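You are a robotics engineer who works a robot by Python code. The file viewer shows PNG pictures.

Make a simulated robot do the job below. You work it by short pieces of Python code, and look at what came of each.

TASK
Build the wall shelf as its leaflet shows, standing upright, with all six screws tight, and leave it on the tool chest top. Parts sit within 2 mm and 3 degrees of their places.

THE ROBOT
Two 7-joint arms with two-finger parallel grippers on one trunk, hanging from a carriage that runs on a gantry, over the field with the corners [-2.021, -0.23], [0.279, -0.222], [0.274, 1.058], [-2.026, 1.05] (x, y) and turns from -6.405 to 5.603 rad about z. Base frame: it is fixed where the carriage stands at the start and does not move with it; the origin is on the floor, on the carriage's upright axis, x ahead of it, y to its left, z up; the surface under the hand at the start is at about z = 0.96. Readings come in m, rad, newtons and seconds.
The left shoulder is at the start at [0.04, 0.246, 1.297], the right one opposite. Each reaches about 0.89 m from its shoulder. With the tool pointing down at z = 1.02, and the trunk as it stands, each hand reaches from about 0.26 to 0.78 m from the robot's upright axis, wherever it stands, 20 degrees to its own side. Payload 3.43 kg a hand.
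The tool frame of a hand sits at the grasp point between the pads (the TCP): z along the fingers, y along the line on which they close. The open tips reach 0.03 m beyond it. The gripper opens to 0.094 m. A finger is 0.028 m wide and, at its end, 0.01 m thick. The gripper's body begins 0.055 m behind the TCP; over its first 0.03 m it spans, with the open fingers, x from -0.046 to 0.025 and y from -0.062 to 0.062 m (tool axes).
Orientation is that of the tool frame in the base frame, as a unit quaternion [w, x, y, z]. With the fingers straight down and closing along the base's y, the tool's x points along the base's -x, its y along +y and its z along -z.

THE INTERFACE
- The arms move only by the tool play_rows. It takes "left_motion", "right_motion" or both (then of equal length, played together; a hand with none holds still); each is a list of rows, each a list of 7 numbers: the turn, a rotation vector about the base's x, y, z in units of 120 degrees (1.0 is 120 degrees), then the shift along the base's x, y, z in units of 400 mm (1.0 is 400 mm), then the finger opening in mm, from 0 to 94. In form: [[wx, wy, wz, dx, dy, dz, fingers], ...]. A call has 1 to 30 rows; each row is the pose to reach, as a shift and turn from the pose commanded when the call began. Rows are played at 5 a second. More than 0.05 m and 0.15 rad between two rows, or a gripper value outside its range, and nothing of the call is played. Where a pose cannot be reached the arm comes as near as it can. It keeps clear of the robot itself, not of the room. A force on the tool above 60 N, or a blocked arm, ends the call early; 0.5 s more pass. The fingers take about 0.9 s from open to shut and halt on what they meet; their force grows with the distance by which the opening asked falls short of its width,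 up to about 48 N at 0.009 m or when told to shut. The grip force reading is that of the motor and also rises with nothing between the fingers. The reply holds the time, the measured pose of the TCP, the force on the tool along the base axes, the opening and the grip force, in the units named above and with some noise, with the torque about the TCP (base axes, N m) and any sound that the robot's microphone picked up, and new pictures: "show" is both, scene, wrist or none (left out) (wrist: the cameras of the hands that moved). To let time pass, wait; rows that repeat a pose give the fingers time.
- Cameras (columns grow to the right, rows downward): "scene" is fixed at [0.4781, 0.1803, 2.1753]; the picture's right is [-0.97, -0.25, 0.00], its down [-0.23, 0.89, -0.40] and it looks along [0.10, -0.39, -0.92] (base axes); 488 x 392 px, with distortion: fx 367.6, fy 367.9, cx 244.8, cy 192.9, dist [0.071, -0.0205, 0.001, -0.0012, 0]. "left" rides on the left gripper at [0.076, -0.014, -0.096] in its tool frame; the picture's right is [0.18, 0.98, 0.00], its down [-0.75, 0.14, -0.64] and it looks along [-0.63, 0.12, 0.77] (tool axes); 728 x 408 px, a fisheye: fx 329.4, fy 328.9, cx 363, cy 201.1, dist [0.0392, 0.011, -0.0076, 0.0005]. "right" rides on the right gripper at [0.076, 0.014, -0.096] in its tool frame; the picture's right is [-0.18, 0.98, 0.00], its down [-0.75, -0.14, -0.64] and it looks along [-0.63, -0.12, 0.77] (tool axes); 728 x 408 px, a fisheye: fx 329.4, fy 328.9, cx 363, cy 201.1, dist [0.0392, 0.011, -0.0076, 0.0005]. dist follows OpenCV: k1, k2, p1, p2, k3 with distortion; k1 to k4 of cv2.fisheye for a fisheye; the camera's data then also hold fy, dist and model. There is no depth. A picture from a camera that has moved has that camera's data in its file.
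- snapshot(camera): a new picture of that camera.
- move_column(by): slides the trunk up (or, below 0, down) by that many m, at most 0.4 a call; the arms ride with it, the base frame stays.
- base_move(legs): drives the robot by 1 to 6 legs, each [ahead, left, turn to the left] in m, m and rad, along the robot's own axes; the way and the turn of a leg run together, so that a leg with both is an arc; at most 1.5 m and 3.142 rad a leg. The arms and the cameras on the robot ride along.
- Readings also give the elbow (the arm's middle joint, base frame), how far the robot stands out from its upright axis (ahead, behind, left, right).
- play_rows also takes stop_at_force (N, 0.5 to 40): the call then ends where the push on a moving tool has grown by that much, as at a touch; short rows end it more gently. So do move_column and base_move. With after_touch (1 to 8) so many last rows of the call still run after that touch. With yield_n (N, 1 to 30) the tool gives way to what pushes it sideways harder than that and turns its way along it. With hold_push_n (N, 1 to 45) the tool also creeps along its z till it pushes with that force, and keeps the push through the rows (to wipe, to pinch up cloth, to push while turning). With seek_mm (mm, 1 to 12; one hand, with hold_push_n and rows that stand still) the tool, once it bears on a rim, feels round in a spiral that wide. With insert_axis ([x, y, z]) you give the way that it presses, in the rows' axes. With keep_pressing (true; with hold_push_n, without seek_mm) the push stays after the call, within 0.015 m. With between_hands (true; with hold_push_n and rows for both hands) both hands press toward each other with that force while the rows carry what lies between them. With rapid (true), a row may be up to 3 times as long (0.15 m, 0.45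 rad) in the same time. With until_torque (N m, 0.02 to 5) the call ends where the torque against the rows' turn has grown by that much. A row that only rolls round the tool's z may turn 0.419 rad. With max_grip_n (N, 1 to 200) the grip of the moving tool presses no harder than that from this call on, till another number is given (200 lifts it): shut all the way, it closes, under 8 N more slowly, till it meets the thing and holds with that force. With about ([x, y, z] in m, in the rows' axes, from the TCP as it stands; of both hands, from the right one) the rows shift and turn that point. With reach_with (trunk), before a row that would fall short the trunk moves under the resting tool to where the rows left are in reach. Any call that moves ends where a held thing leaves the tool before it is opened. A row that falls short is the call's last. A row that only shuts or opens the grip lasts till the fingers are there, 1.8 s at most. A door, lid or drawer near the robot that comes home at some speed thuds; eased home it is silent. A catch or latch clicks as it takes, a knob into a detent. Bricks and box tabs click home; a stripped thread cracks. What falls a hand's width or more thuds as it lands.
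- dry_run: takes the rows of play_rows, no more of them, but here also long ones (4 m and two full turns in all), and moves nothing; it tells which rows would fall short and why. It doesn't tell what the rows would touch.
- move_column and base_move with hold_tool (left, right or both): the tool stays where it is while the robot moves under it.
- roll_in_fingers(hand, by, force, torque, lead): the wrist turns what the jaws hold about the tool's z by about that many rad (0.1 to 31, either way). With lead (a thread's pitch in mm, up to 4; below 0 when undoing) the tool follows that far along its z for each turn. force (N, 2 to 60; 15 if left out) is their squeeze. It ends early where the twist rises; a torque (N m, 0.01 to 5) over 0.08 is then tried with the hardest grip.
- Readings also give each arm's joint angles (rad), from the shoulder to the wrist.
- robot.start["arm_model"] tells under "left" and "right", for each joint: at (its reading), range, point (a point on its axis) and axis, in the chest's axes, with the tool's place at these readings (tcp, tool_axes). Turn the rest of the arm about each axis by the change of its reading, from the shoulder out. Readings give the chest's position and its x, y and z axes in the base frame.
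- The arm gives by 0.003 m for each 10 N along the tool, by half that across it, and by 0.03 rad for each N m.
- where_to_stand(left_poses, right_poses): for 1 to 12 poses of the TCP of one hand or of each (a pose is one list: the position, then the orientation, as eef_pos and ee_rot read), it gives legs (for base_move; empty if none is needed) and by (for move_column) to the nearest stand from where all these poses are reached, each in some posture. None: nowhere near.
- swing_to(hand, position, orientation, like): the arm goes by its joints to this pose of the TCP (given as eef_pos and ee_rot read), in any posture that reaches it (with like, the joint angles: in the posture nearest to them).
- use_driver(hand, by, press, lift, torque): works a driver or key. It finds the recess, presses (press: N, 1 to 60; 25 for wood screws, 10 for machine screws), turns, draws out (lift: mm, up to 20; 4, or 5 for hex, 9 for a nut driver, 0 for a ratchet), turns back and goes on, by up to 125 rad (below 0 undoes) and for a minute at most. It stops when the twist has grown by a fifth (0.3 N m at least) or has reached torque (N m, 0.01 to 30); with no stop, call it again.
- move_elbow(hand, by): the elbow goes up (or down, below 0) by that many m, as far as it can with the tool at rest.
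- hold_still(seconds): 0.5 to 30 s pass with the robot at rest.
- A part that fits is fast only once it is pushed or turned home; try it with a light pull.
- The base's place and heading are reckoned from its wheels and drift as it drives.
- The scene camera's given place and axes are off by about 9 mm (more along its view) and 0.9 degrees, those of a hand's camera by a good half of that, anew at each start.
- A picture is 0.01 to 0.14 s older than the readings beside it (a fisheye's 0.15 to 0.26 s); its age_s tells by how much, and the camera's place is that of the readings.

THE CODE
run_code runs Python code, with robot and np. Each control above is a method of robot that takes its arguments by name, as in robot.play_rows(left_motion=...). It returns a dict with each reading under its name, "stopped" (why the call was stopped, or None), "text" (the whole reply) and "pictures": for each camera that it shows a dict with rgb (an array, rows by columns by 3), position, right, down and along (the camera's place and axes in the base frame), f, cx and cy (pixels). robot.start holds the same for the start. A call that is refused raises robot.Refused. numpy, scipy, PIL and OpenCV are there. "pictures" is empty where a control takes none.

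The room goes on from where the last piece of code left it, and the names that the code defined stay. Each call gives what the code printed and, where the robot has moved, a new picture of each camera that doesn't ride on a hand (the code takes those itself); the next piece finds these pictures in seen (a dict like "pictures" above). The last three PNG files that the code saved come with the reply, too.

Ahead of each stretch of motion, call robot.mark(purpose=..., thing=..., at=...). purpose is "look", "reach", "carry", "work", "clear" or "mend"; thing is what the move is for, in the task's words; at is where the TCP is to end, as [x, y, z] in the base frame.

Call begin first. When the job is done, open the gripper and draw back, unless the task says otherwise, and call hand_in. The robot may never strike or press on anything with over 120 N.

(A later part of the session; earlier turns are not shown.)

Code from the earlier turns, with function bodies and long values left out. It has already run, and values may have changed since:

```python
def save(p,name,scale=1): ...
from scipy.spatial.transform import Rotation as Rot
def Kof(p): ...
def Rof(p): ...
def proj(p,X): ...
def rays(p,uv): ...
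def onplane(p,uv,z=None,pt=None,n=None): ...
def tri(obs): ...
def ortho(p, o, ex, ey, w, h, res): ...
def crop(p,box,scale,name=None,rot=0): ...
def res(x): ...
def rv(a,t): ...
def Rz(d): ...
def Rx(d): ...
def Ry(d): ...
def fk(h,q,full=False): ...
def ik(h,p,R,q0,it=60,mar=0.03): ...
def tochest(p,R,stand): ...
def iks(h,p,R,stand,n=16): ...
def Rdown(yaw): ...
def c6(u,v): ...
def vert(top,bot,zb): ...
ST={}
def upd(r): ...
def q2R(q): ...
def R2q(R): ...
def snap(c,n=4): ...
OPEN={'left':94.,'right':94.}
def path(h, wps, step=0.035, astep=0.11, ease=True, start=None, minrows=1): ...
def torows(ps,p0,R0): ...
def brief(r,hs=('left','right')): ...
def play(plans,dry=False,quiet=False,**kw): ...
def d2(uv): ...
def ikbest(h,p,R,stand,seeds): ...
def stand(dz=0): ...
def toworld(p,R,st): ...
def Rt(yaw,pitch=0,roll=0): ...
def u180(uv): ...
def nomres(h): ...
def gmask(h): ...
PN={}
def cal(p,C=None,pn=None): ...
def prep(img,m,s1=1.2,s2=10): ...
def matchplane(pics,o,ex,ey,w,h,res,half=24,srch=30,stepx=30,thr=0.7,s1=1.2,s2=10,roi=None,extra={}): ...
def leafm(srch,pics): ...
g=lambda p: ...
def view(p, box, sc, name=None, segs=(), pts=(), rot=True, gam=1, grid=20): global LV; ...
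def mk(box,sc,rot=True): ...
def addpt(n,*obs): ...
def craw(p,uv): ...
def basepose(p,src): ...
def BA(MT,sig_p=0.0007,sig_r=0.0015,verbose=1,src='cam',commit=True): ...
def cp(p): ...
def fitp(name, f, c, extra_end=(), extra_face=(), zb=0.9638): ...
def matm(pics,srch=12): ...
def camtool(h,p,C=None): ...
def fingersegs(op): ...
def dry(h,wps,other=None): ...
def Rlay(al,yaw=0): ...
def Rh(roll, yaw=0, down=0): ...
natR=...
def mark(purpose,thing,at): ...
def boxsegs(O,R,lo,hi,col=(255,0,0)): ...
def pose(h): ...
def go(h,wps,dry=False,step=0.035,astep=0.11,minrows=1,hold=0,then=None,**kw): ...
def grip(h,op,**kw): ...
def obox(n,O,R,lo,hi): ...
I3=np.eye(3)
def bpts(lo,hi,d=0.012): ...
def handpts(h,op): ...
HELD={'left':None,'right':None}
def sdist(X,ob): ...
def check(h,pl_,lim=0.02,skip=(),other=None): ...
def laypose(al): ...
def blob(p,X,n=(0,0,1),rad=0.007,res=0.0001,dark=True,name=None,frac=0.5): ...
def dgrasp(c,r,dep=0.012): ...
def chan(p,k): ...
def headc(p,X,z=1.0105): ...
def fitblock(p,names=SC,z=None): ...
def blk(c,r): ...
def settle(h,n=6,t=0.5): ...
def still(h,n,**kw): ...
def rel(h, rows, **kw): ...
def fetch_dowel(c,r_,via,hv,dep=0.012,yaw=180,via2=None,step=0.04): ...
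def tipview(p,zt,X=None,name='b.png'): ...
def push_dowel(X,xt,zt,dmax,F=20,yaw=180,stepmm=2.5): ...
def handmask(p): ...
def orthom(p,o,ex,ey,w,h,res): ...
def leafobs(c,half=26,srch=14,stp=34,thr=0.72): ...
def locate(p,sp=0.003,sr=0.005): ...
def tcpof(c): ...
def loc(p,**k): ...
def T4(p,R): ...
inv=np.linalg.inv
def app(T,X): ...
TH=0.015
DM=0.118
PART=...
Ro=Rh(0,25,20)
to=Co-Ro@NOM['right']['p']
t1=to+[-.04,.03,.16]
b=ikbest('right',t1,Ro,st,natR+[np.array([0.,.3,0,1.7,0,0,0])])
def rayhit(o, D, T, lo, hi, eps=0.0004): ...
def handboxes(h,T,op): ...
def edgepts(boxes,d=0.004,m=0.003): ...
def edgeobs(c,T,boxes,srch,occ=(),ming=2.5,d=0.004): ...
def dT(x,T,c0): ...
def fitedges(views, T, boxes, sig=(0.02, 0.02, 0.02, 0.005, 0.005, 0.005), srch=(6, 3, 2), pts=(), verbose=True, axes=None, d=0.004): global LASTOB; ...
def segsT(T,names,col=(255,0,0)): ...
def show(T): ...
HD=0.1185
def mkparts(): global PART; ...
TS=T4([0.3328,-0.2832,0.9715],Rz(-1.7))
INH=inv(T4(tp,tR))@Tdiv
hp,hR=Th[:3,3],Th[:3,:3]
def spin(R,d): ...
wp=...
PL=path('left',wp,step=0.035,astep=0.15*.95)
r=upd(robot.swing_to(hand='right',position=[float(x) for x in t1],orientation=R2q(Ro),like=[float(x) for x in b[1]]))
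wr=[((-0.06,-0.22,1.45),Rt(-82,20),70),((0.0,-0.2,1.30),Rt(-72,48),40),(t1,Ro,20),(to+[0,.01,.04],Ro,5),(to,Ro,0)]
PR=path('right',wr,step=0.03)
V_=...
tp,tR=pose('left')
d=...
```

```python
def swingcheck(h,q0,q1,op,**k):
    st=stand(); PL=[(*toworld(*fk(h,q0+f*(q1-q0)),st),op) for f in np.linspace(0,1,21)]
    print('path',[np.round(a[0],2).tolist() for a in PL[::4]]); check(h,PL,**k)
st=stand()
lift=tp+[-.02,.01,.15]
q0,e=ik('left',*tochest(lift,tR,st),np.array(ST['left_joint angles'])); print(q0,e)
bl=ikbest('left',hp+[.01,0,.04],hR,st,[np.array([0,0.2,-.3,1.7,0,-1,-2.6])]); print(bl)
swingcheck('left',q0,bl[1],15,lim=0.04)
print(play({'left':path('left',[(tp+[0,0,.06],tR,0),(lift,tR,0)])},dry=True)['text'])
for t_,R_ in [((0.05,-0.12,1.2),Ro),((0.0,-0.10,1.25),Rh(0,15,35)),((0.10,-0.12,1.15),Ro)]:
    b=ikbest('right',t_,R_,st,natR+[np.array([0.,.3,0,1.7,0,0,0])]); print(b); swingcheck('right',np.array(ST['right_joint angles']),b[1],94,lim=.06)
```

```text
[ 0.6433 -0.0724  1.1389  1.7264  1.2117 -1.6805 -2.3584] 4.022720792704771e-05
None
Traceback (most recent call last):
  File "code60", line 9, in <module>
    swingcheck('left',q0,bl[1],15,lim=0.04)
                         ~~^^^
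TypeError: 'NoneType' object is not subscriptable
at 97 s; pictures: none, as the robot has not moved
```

```python
np.set_printoptions(precision=3)
for o_ in iks('left',hp+[.01,0,.04],hR,st,60)[:14]: print(round(o_[0],2),o_[1],toworld(fk('left',o_[1],True)[2][3],I3,st)[0])
for t_,R_ in [((0.05,-0.12,1.2),Ro),((0.0,-0.10,1.25),Rh(0,15,35)),((0.10,-0.12,1.15),Ro)]:
    b=ikbest('right',t_,R_,st,natR+[np.array([0.,.3,0,1.7,0,0,0])]); print(b); swingcheck('right',np.array(ST['right_joint angles']),b[1],94,lim=.06)
np.set_printoptions(precision=4)
```

```text
0.31 [-0.409  0.    -0.691  2.087  0.901 -0.749  2.691] [0.494 0.275 1.276]
0.26 [ 1.124  0.484 -2.301  2.102  0.701 -1.479 -1.67 ] [ 0.654 -0.108  1.444]
0.23 [-0.517 -0.169 -0.56   2.098  0.756 -0.688  2.576] [0.44  0.302 1.296]
0.18 [ 1.094  0.395 -2.385  2.055  1.228 -1.493 -2.092] [ 0.627 -0.111  1.429]
0.06 [ 0.93   0.435 -1.742  2.034 -1.405 -1.502 -0.039] [ 0.631 -0.09   1.401]
0.06 [ 1.505 -0.155 -2.472  2.034 -1.41  -1.061  0.899] [ 0.446 -0.168  1.551]
0.05 [-0.61  -0.354 -0.442  2.108  0.602 -0.637  2.456] [0.383 0.318 1.324]
0.04 [ 0.927  0.432 -1.738  2.032 -1.424 -1.503 -0.024] [ 0.63 -0.09  1.4 ]
0.04 [ 1.547 -0.223 -2.526  2.04  -1.357 -1.021  0.943] [ 0.425 -0.164  1.564]
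0.04 [ 0.926  0.431 -1.737  2.031 -1.429 -1.503 -0.02 ] [ 0.63 -0.09  1.4 ]
0.04 [ 0.926  0.431 -1.737  2.031 -1.431 -1.503 -0.018] [ 0.63 -0.09  1.4 ]
0.03 [ 0.926  0.429 -1.738  2.03  -1.436 -1.503 -0.012] [ 0.63 -0.09  1.4 ]
0.03 [-0.039  0.34  -1.127  2.053  1.251 -0.945  2.972] [0.601 0.163 1.268]
0.03 [-0.041  0.339 -1.124  2.053  1.248 -0.944  2.972] [0.601 0.163 1.268]
(np.float64(0.2720698508166146), array([-0.199,  1.205, -1.151,  2.241,  0.798, -0.159,  0.552]))
path [[-0.05, -0.23, 1.6], [-0.11, -0.25, 1.49], [-0.11, -0.24, 1.37], [-0.06, -0.22, 1.28], [-0.01, -0.18, 1.23], [0.05, -0.12, 1.2]]
rows 21 close: {}
None
Traceback (most recent call last):
  File "code61", line 5, in <module>
    b=ikbest('right',t_,R_,st,natR+[np.array([0.,.3,0,1.7,0,0,0])]); print(b); swingcheck('right',np.array(ST['right_joint angles']),b[1],94,lim=.06)
                                                                                                                                     ~^^^
TypeError: 'NoneType' object is not subscriptable
at 97 s; pictures: none, as the robot has not moved
```

```python
PL=path('left',wp,step=0.035,astep=0.14)
d=play({'left':PL},dry=True)
if 'short' not in d['text']:
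    mark('carry','divider',hp)
    r=play({'left':PL})
    pO=settle('left'); cO=loc(pO); tp,tR=tcpof(cO); print((tp-hp)*1000,np.degrees(Rot.from_matrix(tR@hR.T).as_rotvec()))
    Td=T4(tp,tR)@INH
    S=segsT(Td,['div'])+segsT(TS,['mid'],(0,255,0))
    view(cO,(0,0,728,408),2,'a.png',segs=S)
```

```text
dry(29 rows): every row is in reach
t=105.8 stopped=None
 left p=[0.3367, -0.1667, 1.1181] q=[-0.274, -0.645, 0.662, -0.266] F=[0.2, 0.8, -1.5] T=[0.06, 0.01, -0.01] open=0.0142 gf=47.7 j=[0.13, 0.42, -1.35, 1.92, 1.2, -0.99, -2.98]
 left joints allow a turn about the tool's z of: [3.84, -3.665]
located left 8 0.05 [-0.6  0.9  0.2 -1.4 -2.3 -0.7]
[ 0.113 -1.43   0.629] [0.048 0.427 0.287]
at 106 s; pictures: scene, a.png
```

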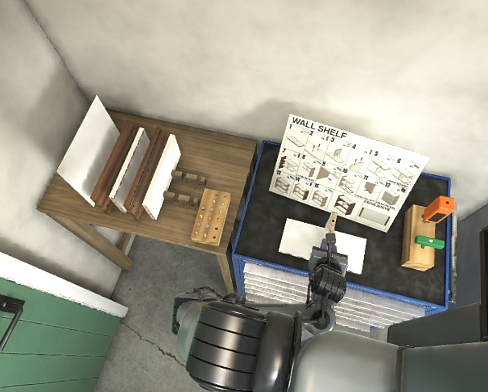

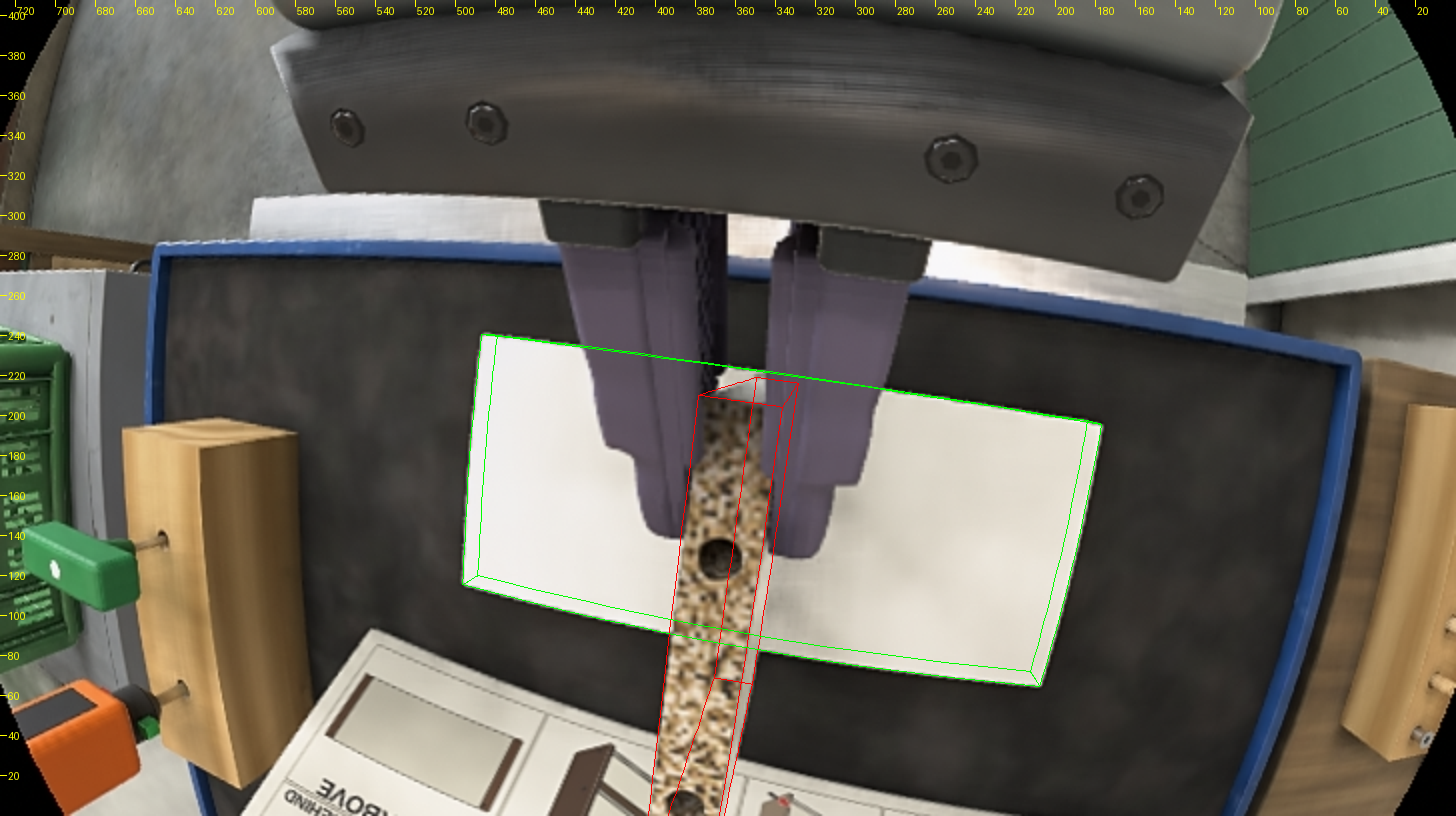

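```python
st=stand(); done=False
for t_,R_ in [((0.06,-0.17,1.22),Ro),((0.03,-0.15,1.20),Rh(0,20,40)),((0.0,-0.18,1.25),Rh(0,10,60)),((-0.05,-0.2,1.3),Rh(0,0,45))]:
    b=ikbest('right',t_,R_,st,natR+[np.array([0.,.3,0,1.7,0,0,0])]); print(t_,b)
    if b is None: continue
    swingcheck('right',np.array(ST['right_joint angles']),b[1],94,lim=.06)
    mark('look','divider and dowels',to)
    try:
        r=upd(robot.swing_to(hand='right',position=[float(x) for x in t_],orientation=R2q(R_),like=[float(x) for x in b[1]])); brief(r); done=True; break
    except robot.Refused as e: print('refused',e)
if done:
    PR=path('right',[(to+[-.005,.01,.05],Ro,10),(to,Ro,0)],step=0.03); check('right',PR); d=play({'right':PR},dry=True)
```

```text
(0.06, -0.17, 1.22) (np.float64(0.2670213972017845), array([-0.09 ,  1.183, -1.078,  2.246,  0.662, -0.276,  0.622]))
path [[-0.05, -0.23, 1.6], [-0.11, -0.26, 1.5], [-0.12, -0.26, 1.39], [-0.07, -0.24, 1.3], [-0.01, -0.22, 1.25], [0.06, -0.17, 1.22]]
rows 21 close: {}
t=109.7 stopped=None
 left p=[0.3365, -0.1671, 1.1198] q=[-0.274, -0.646, 0.661, -0.266] F=[-0.7, 0.0, -1.4] T=[0.08, -0.02, 0.05] open=0.0142 gf=48.1 j=[0.14, 0.42, -1.35, 1.92, 1.2, -0.99, -2.97]
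 right p=[0.0602, -0.1685, 1.2196] q=[0.484, 0.44, 0.69, -0.31] F=[0.4, 0.3, 0.1] T=[-0.01, -0.03, 0.03] open=0.0938 gf=0.0 j=[-0.14, 1.17, -1.03, 2.24, 0.65, -0.27, 0.61]
rows 7 close: {}
dry(7 rows): every row is in reach
at 110 s; pictures: scene
```

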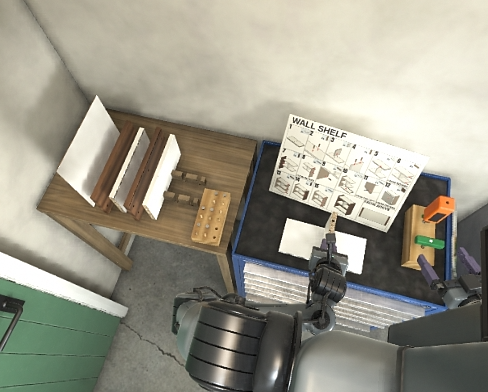

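```python
r=play({'right':PR})
pO=settle('left'); pP=snap('right',6); pP['settled']=True
cO=loc(pO); cP=loc(pP); tp,tR=tcpof(cO); Td=T4(tp,tR)@INH
def cylT(T,X,ax,l0,l1,rad=.004,col=(0,255,255),n=12):
    e=np.eye(3); a=np.linspace(0,2*np.pi,n+1); S=[]
    for l in (l0,l1):
        P_=app(T,np.array(X)+e[ax]*l+rad*(np.cos(a)[:,None]*e[(ax+1)%3]+np.sin(a)[:,None]*e[(ax+2)%3])); S+=[(P_[i],P_[i+1],col) for i in range(n)]
    return S
S=segsT(Td,['div'])+segsT(TS,['mid'],(0,255,0))+cylT(TS,(0,.03,0),2,0,.019)+cylT(TS,(0,.088,0),2,0,.019)
view(cP,(0,0,728,408),2,'a.png')
u=proj(cP,app(TS,(0,.06,.05)))[0]; view(cP,(u[0]-80,max(0,u[1]-90),u[0]+80,u[1]+110),7,'b.png',segs=S)
```

```text
t=111.5 stopped=None
 right p=[0.1355, -0.1867, 1.0683] q=[0.485, 0.439, 0.691, -0.307] F=[-0.6, 0.0, 0.0] T=[0.04, 0.0, -0.03] open=0.0 gf=37.5 j=[-0.05, 0.71, -1.11, 1.71, 0.6, -0.08, 0.53]
 right joints allow a turn about the tool's z of: [3.142, -3.84]
located left 8 0.04 [-0.6  1.   0.3 -1.4 -2.4 -0.6]
located right 183 0.06 [-2.6 -1.1 -1.2 -2.7  3.5 -5.3]
at 112 s; pictures: scene, a.png, b.png
```

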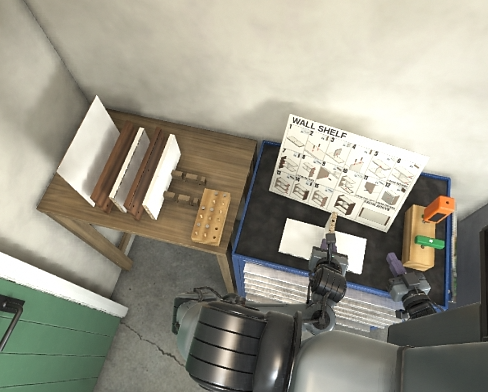

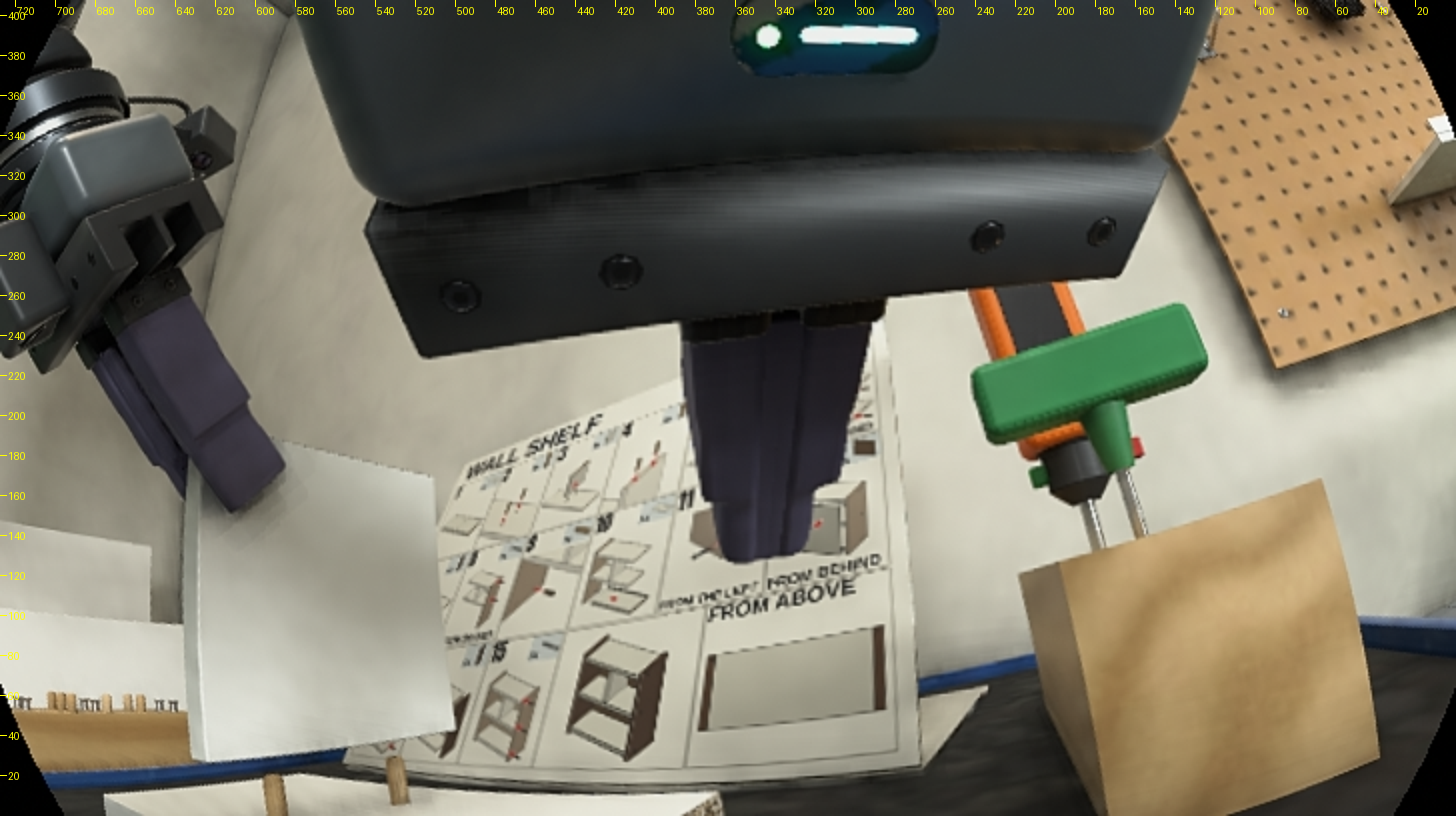

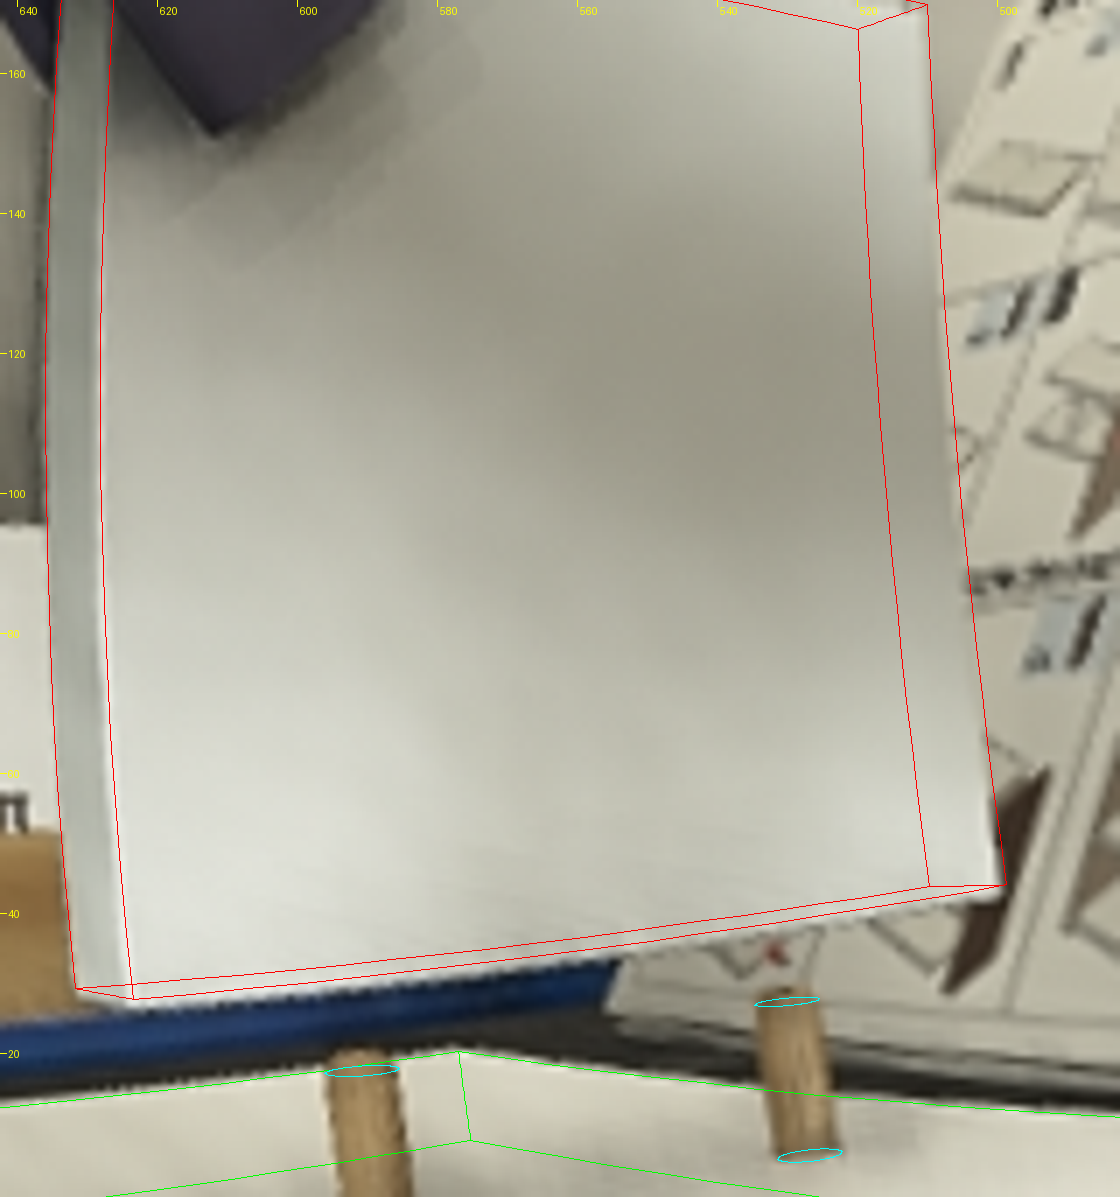

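```python
Tl=T4(tp,tR); HB=handboxes('left',Tl,0.0143)
TS2=fitedges([(cO,[(Td,*PART['div'])])],TS,[PART['mid']],sig=(.004,.004,.01,.003,.003,.002),srch=(3,2,1.5)); show(TS2)
h1=blob(cO,app(Td,(0,.088,HD))[0],rad=0.0065); print(h1,app(inv(Td),h1[0]))
for hd in (0.1185,0.1195,0.1205):
    bx=[((-TH/2,0,HD-hd),(TH/2,DM,HD))]
    T=fitedges([(cO,[]),(cP,HB)],Td,bx,sig=(.01,.005,.005,.002,.002,.002),srch=(3,2,1.5),pts=[(cO,(0,.088,HD),proj(cO,h1[0])[0])])
    for c_,o_,e_ in LASTOB: print({int(k):(int((o_[:,8]==k).sum()),round(float(np.median(e_[o_[:,8]==k])),2)) for k in np.unique(o_[:,8])})
    print(hd,'in shelf frame:',end=''); show(inv(TS2)@T@T4([0,0,HD-hd],I3)); print(app(inv(TS2)@T,[(0,.03,HD-hd),(0,.088,HD-hd)]))
```

```text
delta (mrad,mm) [ 0.8  0.7 -1.   0.3  0.   0.7] sd [2.43 2.   0.64 0.14 0.06 0.12] [(176, 0.15)]
[ 0.333 -0.283  0.972] rotvec deg [ 0.05  0.04 -1.76]
(array([ 0.335, -0.196,  1.12 ]), np.float64(0.008122762658614132)) [[0.    0.089 0.119]]
delta (mrad,mm) [-0.3 -3.  -4.3  0.4  0.1 -1.2] sd [1.51 1.36 1.85 0.07 0.09 0.07] [(64, 0.21), (126, 0.35)]
pts [[-0.7, -0.8]]
{3: (1, 0.29), 5: (10, 0.11), 6: (14, -0.14), 7: (13, 0.24), 9: (7, 0.73), 10: (19, -0.16)}
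{0: (1, 0.76), 2: (3, -0.57), 4: (28, -0.14), 6: (19, 0.23), 8: (27, 0.62), 9: (24, 0.21), 11: (24, -0.36)}
0.1185 in shelf frame:[-0.001 -0.001  0.028] rotvec deg [-0.01  0.23  0.1 ]
[[-0.001  0.029  0.028]
 [-0.001  0.087  0.028]]
delta (mrad,mm) [ 1.9 -2.1 -4.5  0.4  0.  -0.3] sd [1.84 1.35 1.87 0.07 0.1  0.09] [(63, 0.28), (126, 0.48)]
pts [[-0.6, -2.1]]
{3: (1, 1.07), 5: (10, 0.1), 6: (14, -0.25), 7: (12, 0.54), 9: (7, 0.63), 10: (19, -0.19)}
{0: (1, 0.51), 2: (3, -0.57), 4: (28, -0.15), 6: (19, 1.16), 8: (27, 0.59), 9: (24, 0.22), 11: (24, -0.34)}
0.1195 in shelf frame:[-0.001 -0.001  0.028] rotvec deg [0.11 0.29 0.09]
[[-0.001  0.029  0.028]
 [-0.001  0.087  0.028]]
delta (mrad,mm) [-0.4 -1.2 -4.4  0.5  0.1  0.9] sd [1.73 1.34 1.9  0.08 0.1  0.08] [(61, 0.34), (109, 0.35)]
pts [[-0.4, -2.6]]
{3: (1, 0.78), 5: (10, 0.04), 6: (14, -0.61), 7: (12, 0.54), 9: (6, 0.64), 10: (18, -0.17)}
{0: (1, 0.86), 2: (3, -0.49), 4: (28, -0.01), 6: (2, 1.16), 8: (27, 0.66), 9: (24, 0.24), 11: (24, -0.37)}
0.1205 in shelf frame:[-0.001 -0.001  0.028] rotvec deg [-0.02  0.33  0.09]
[[-0.001  0.029  0.028]
 [-0.001  0.087  0.028]]
at 112 s; pictures: none, as the robot has not moved
```

```python
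np.set_printoptions(precision=4)
Td=fitedges([(cO,[]),(cP,HB)],Td,[PART['div']],sig=(.01,.005,.005,.002,.002,.002),srch=(3,2,1.5),pts=[(cO,(0,.088,HD),proj(cO,h1[0])[0])]); show(inv(TS2)@Td)
def goal(h,Tnow,Twant):
    # hand pose (robot frame) that brings a held part from Tnow to Twant (both in the picture's frame)
    p,R=pose(h); M=Twant@inv(Tnow)@T4(p,R); return M[:3,3],M[:3,:3]
a,Ra=goal('left',Td,TS2)
mark('work','divider',a)
hs=[.026,.024,.022]+list(np.arange(.020,-.004,-.002))
r=play({'left':[(a+[0,0,z],Ra,0) for z in hs]},stop_at_force=12)
print((pose('left')[0]-a)*1000)
pQ=settle('right'); cQ=cal(pQ,pn=PN[pP['id']]); 
view(cQ,(u[0]-80,0,u[0]+80,u[1]+90),6,'b.png',segs=segsT(TS2,['div']))
```

```text
delta (mrad,mm) [-0.3 -3.  -4.3  0.4  0.1 -1.2] sd [1.51 1.36 1.85 0.07 0.09 0.07] [(64, 0.21), (126, 0.35)]
pts [[-0.7, -0.8]]
[-0.0005 -0.0013  0.0278] rotvec deg [-0.01  0.23  0.1 ]
t=114.5 stopped=stopped in row 10 (left hand): the force on the tool changed by as much as was asked; the commanded pose now lies on the row's line, as far along as the tool got
 left p=[0.336, -0.1658, 1.1063] q=[-0.276, -0.644, 0.66, -0.271] F=[-0.7, 0.9, 0.3] T=[0.0, -0.05, -0.02] open=0.0142 gf=48.1 j=[0.13, 0.42, -1.35, 1.88, 1.17, -0.96, -2.93]
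 left joints allow a turn about the tool's z of: [3.665, -3.665]
 stopped in row 10 (left hand): the force on the tool changed by as much as was asked; the commanded pose now lies on the row's line, as far along as the tool got
[-0.5923 -1.1522 14.7609]
at 115 s; pictures: scene, b.png
```

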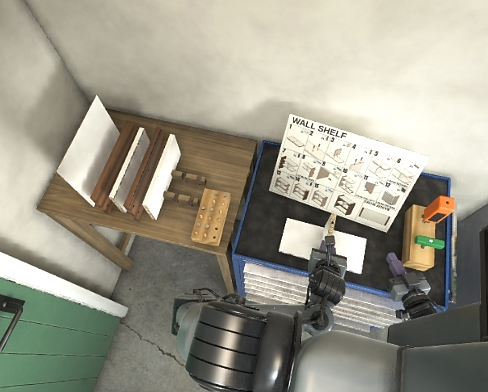

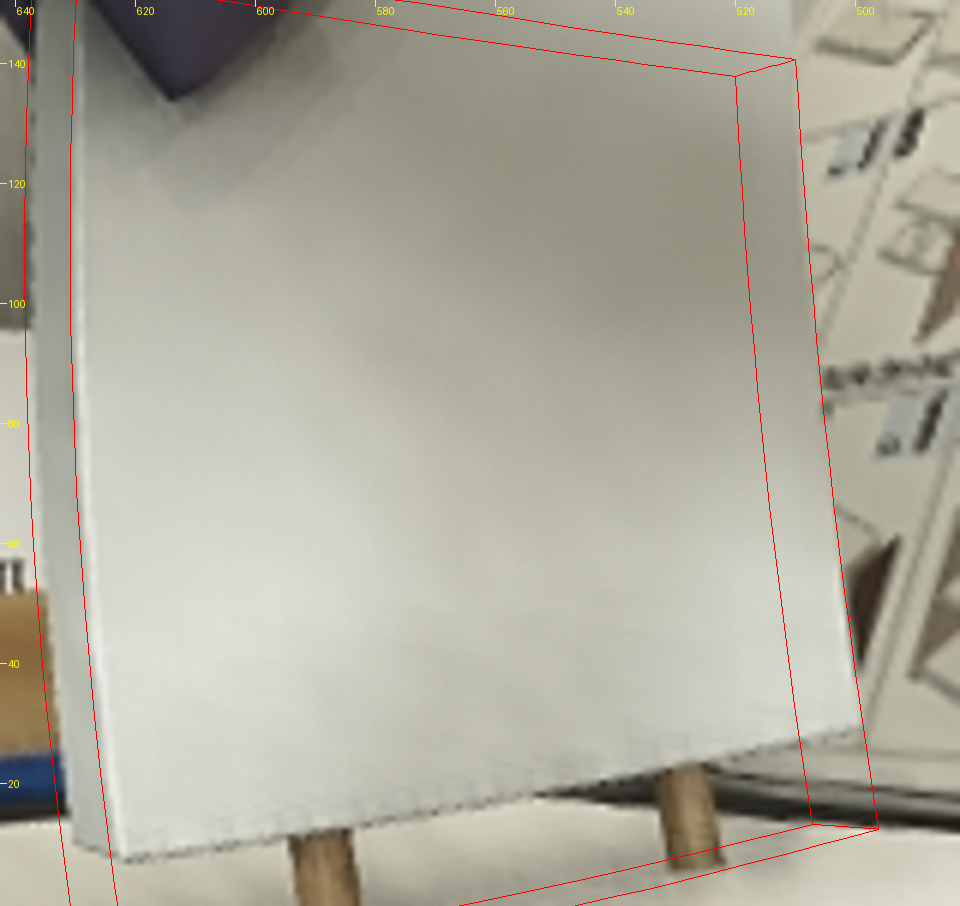

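```python
HELD['left']=None; tp,tR=pose('left')
OFF=np.array([0.0,0.0012,0.0008])   # robot frame minus picture map, near the work
c=app(TS2,(0,.059,HD+.015))[0]+OFF
Rp=Rt(180-1.7)
obox('div',app(TS2,(0,0,.015))[0],TS2[:3,:3],*PART['div'])
mark('work','divider',c+[0,0,.015])
PL=[(tp,tR,34)]; OPEN['left']=34
PL+=path('left',[(tp-tR[:,2]*.04+[0,0,.005],tR,34),(c+[0,.02,.058],Rt(135,22),10),(c+[0,0,.045],Rp,0),(c+[0,0,.036],Rp,0)],step=0.02,astep=0.13)
check('left',PL); d=play({'left':PL},dry=True)
if 'short' not in d['text']:
    r=play({'left':PL})
    a=c+[0,0,.03]
    r=play({'left':[(a+[0,0,.003-.003*k],Rp,0) for k in range(15)]},stop_at_force=40)
    print((pose('left')[0]-a)*1000)
    pQ=settle('right'); cQ=cal(pQ,pn=PN[pP['id']])
    view(cQ,(u[0]-80,0,u[0]+80,u[1]+110),6,'b.png',segs=segsT(TS2,['div']))
```

```text
rows 22 close: {('tip', 'div'): (0.0068, 21), ('fing', 'div'): (0.0092, 0)}
dry(22 rows): left hand would fall short: row 4, 5, 6, 14, 15, 16 (row 4: joint 5, 7 at its end (1 is at the shoulder); short by 0.011 m and 0.035 rad; another posture of the arm reaches the last pose; with reach_with the robot looks for a place from which the rows are in reach)
at 115 s; pictures: scene
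```

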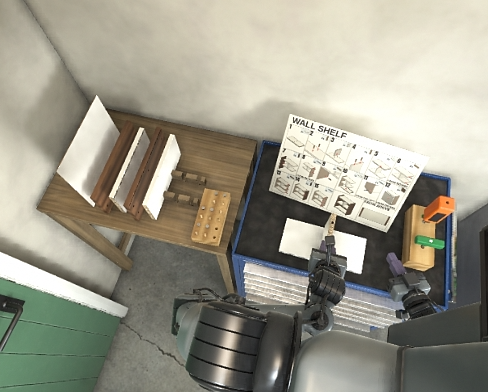

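```python
OPEN['left']=40
def trial(h,variants,pre=(),**k):
    for n,w in variants.items():
        PL=list(pre)+path(h,w,start=(pre[-1][:2] if len(pre) else None),**k); print(n,end=' '); d=play({h:PL},dry=True)
        if 'short' not in d['text']: check(h,PL); return PL
end=[(c+[0,0,.043],Rp,0),(c+[0,0,.036],Rp,0)]
PL=trial('left',{
'a':[(tp+[0,0,.034],Rt(92,42)@Rz(-8),40),(c+[0,.0,.05],Rt(135,15),10)]+end,
'b':[(tp+[0,-.003,.034],Rt(92,38)@Rz(-10),40),(c+[0,.0,.05],Rt(170,20),10)]+end,
'c':[(tp+[0,-.003,.034],Rt(92,38)@Rz(-10),40),(c+[0,.0,.05],Rx(-30)@Rt(150),10),(c+[0,.0,.047],Rx(-15)@Rt(178),0)]+end,
'd':[(tp+[0,-.003,.034],Rx(-42)@Rt(100),40),(c+[0,.0,.05],Rx(-20)@Rt(120),10)]+end,
},pre=[(tp,tR,40)],step=0.02,astep=0.13)
```

```text
a dry(27 rows): left hand would fall short: row 10, 11, 12, 13, 14, 15, 16, 17, 18, 19 (row 10: joint 6 at its end (1 is at the shoulder); short by 0.002 m and 0.07 rad; another posture of the arm reaches the last pose; with reach_with the robot looks for a place from which the rows are in reach)
b dry(27 rows): left hand would fall short: row 10, 11, 12, 13, 14, 15, 16, 17, 18, 19, 20, 21 (row 10: joint 6 at its end (1 is at the shoulder); short by 0.002 m and 0.07 rad; another posture of the arm reaches the last pose; with reach_with the robot looks for a place from which the rows are in reach)
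c dry(31 rows): left hand would fall short: row 10, 11, 12, 13, 14, 15, 16 (row 10: joint 6 at its end (1 is at the shoulder); short by 0.002 m and 0.105 rad; another posture of the arm reaches the last pose; with reach_with the robot looks for a place from which the rows are in reach)
d dry(17 rows): every row is in reach
rows 17 close: {('tip', 'div'): (0.0068, 16), ('fing', 'div'): (0.012, 0)}
at 115 s; pictures: scene
```

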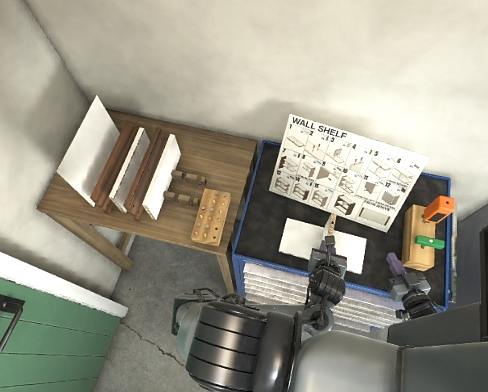

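```python
r=play({'left':PL})
a=c+[0,0,.03]
r=play({'left':[(a+[0,0,.003-.003*k],Rp,0) for k in range(15)]},stop_at_force=40)
print((pose('left')[0]-a)*1000)
pQ=settle('right'); cQ=cal(pQ,pn=PN[pP['id']])
view(cQ,(u[0]-80,0,u[0]+80,u[1]+110),6,'b.png',segs=segsT(TS2,['div']))
```

```text
t=119.3 stopped=None
 left p=[0.3337, -0.2238, 1.1436] q=[0.0, 1.0, -0.015, -0.002] F=[0.9, 0.0, 0.0] T=[0.01, -0.01, 0.04] open=0.0 gf=37.2 j=[0.32, 0.12, -0.87, 1.64, 1.05, -1.95, -1.8]
 left joints allow a turn about the tool's z of: [2.094, -0.698]
t=121.6 stopped=stopped in row 9 (left hand): the force on the tool changed by as much as was asked; the commanded pose now lies on the row's line, as far along as the tool got
 left p=[0.3324, -0.2252, 1.1337] q=[0.001, 1.0, -0.018, 0.001] F=[0.0, 0.4, 0.5] T=[-0.01, 0.01, 0.02] open=0.0 gf=37.2 j=[0.3, 0.1, -0.85, 1.62, 1.03, -1.91, -1.81]
 left joints allow a turn about the tool's z of: [2.094, -0.698]
 stopped in row 9 (left hand): the force on the tool changed by as much as was asked; the commanded pose now lies on the row's line, as far along as the tool got
[-1.3642 -0.9293 -3.1081]
at 122 s; pictures: scene, b.png
```

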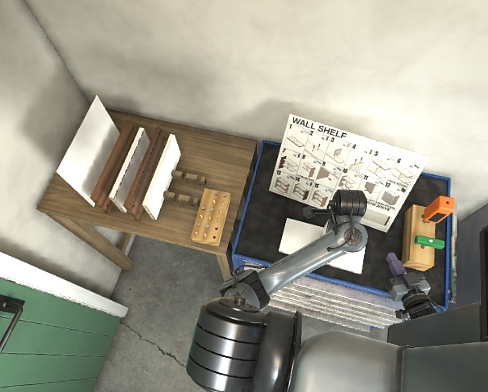

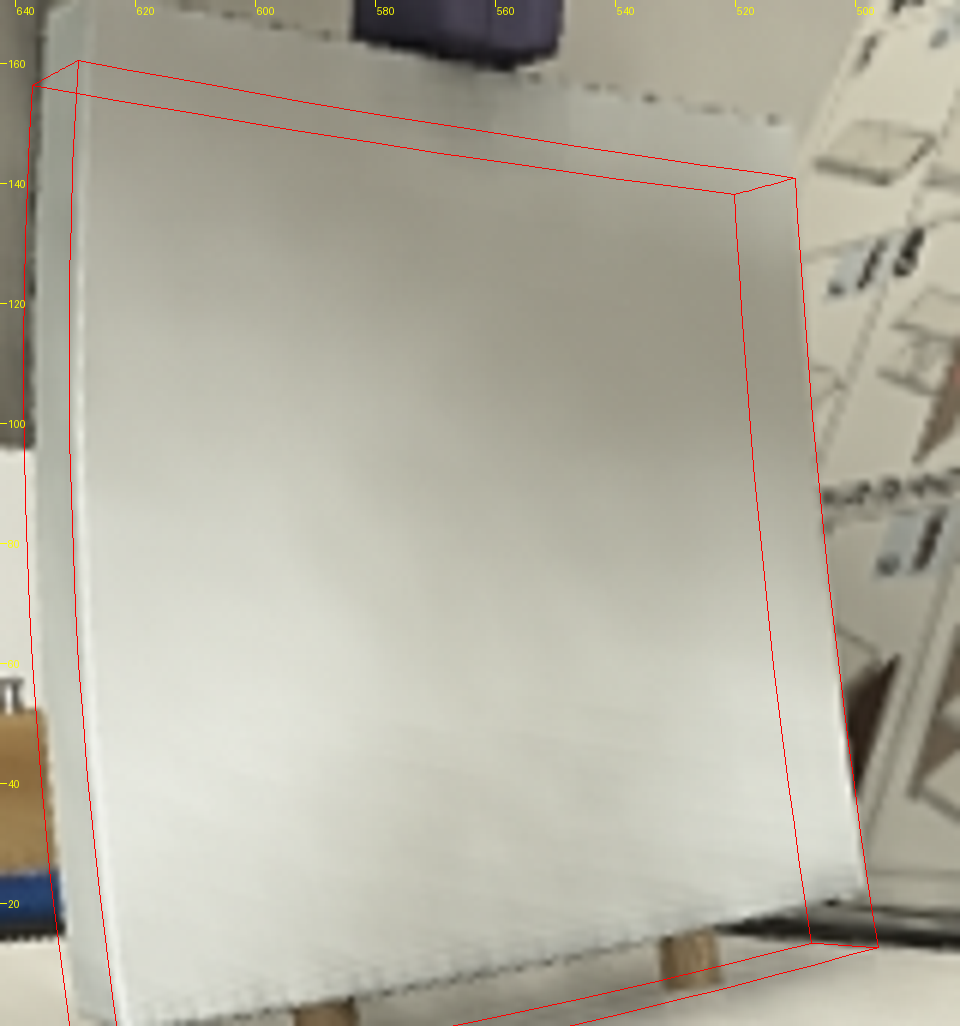

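```python
z0=a[2]
r=still('left',12,hold_push_n=45)
print('tool',(pose('left')[0]-a)*1000)
pQ=snap('right',3); cQ=cal(pQ,pn=PN[pP['id']])
F=r['left_force'][2]
r=rel('left',[(0,0,F/2.6*.5,0),(0,0,F/2.6,0)])
print('tool',(pose('left')[0]-a)*1000)
view(cQ,(u[0]-80,0,u[0]+80,u[1]+110),6,'b.png',segs=segsT(TS2,['div']))
```

```text
t=124.8 stopped=None
 left p=[0.3323, -0.2251, 1.1323] q=[0.0, 1.0, -0.018, 0.0] F=[4.7, 9.8, 45.6] T=[0.31, -0.19, 0.02] open=0.0 gf=37.1 j=[0.3, 0.09, -0.84, 1.61, 1.03, -1.9, -1.81]
 left_mean force: [2.53, 7.94, 38.64]
 right_mean force: [0.22, -0.02, -0.03]
 left joints allow a turn about the tool's z of: [2.269, -0.873]
tool [-1.2666 -2.4742 -2.9328]
t=125.4 stopped=None
 left p=[0.3339, -0.2237, 1.1319] q=[0.002, 1.0, -0.018, 0.002] F=[0.4, -1.5, 1.3] T=[-0.05, 0.03, -0.02] open=0.0 gf=37.3 j=[0.3, 0.1, -0.84, 1.62, 1.02, -1.9, -1.8]
 left joints allow a turn about the tool's z of: [2.094, -0.698]
tool [-0.3704 -0.269  -3.866 ]
at 125 s; pictures: scene, b.png
```

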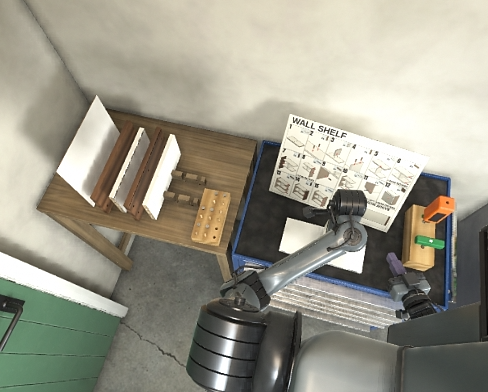

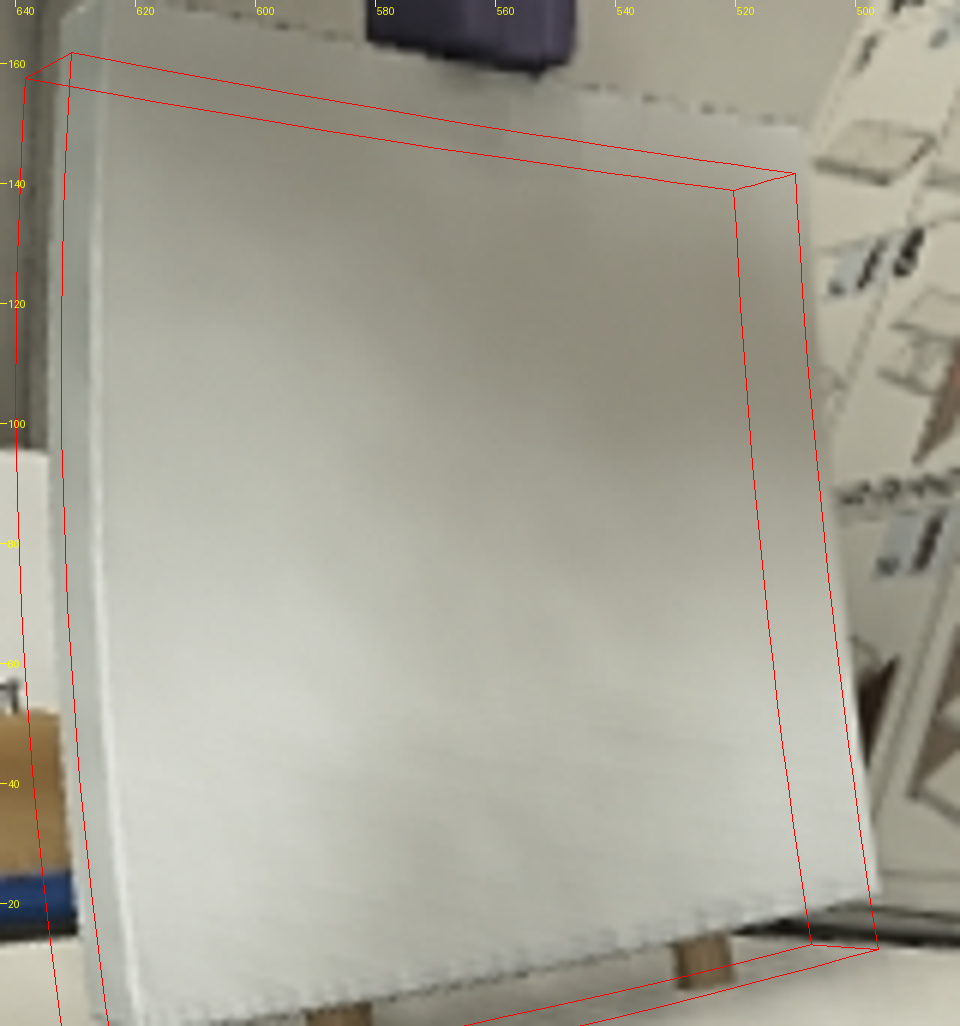

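```python
pQ=settle('right'); pR=snap('left',6); pR['settled']=True; cQ=loc(pQ); cR=loc(pR)
tp,tR=tcpof(cR); HB=handboxes('left',T4(tp,tR),0.0)
Td=fitedges([(cQ,HB),(cR,[])],T4([0,0,.008],I3)@TS2,[PART['div']],sig=(.02,.02,.005,.002,.002,.003),srch=(4,2,1.5))
TS3=fitedges([(cQ,HB+[(Td,*PART['div'])]),(cR,[(Td,*PART['div'])])],TS2,[PART['mid']],sig=(.002,.002,.01,.003,.003,.001),srch=(4,2,1.5)); show(TS3); show(inv(TS3)@Td)
S=segsT(Td,['div'])+segsT(TS3,['mid'],(0,255,0))
view(cR,(0,0,728,408),2,'a.png',segs=S); view(cQ,(490,0,650,60),9,'b.png',segs=S)
print(app(inv(TS3),tp+tR[:,2]*.03))
```

```text
located right 184 0.05 [-4.3 -2.4 -0.3 -2.8  3.  -5.5]
located left 105 0.07 [-1.8 -1.4  3.4  0.1 -1.5 -0.8]
delta (mrad,mm) [ 1.  -2.5  6.  -1.3 -2.6  0. ] sd [1.48 0.85 1.36 0.05 0.07 0.08] [(135, 0.5), (119, 0.25)]
delta (mrad,mm) [-0.6 -1.4  2.2 -1.  -2.7 -0.2] sd [1.59 0.78 1.22 0.22 0.08 0.08] [(58, 0.11), (40, 0.18)]
[ 0.3322 -0.2858  0.972 ] rotvec deg [ 0.01 -0.04 -1.63]
[0.0001 0.0001 0.0081] rotvec deg [ 0.09 -0.06  0.22]
[[0.0011 0.0606 0.1297]]
at 126 s; pictures: scene, a.png, b.png
```

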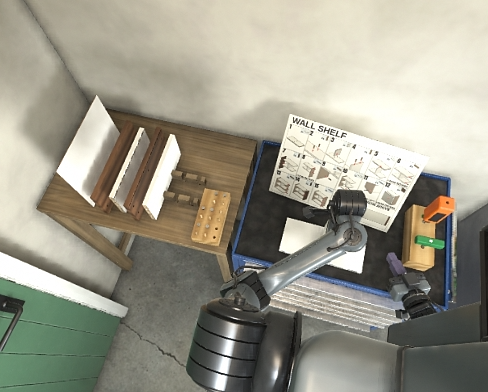

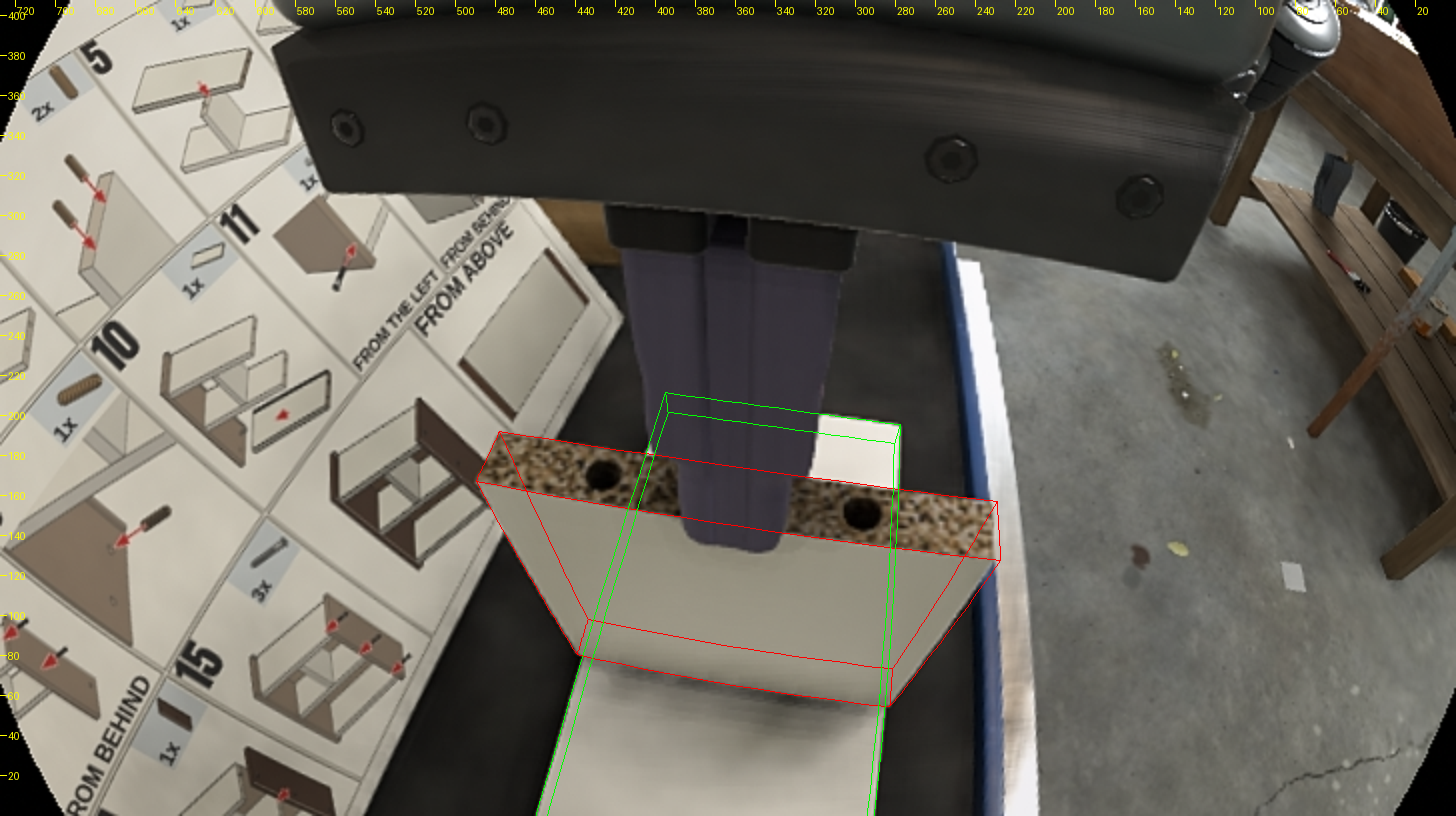

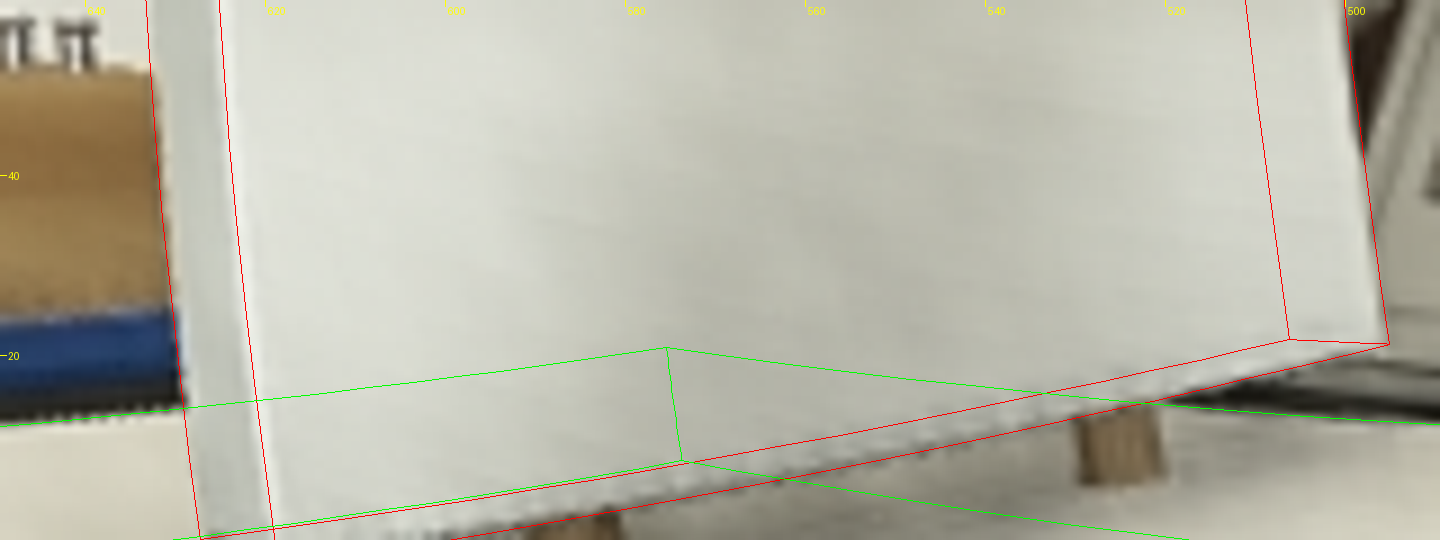

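```python
Tl=T4(tp,tR)
S=segsT(Td,['div'])+segsT(Tl,[((-.014,-.01,0),(.014,.01,.03))],(0,255,0))
view(cQ,(520,135,600,205),14,'b.png',segs=S)
view(cQ,(520,135,600,205),14,'a.png',gam=.7)
```

```text
at 126 s; pictures: b.png, a.png
```

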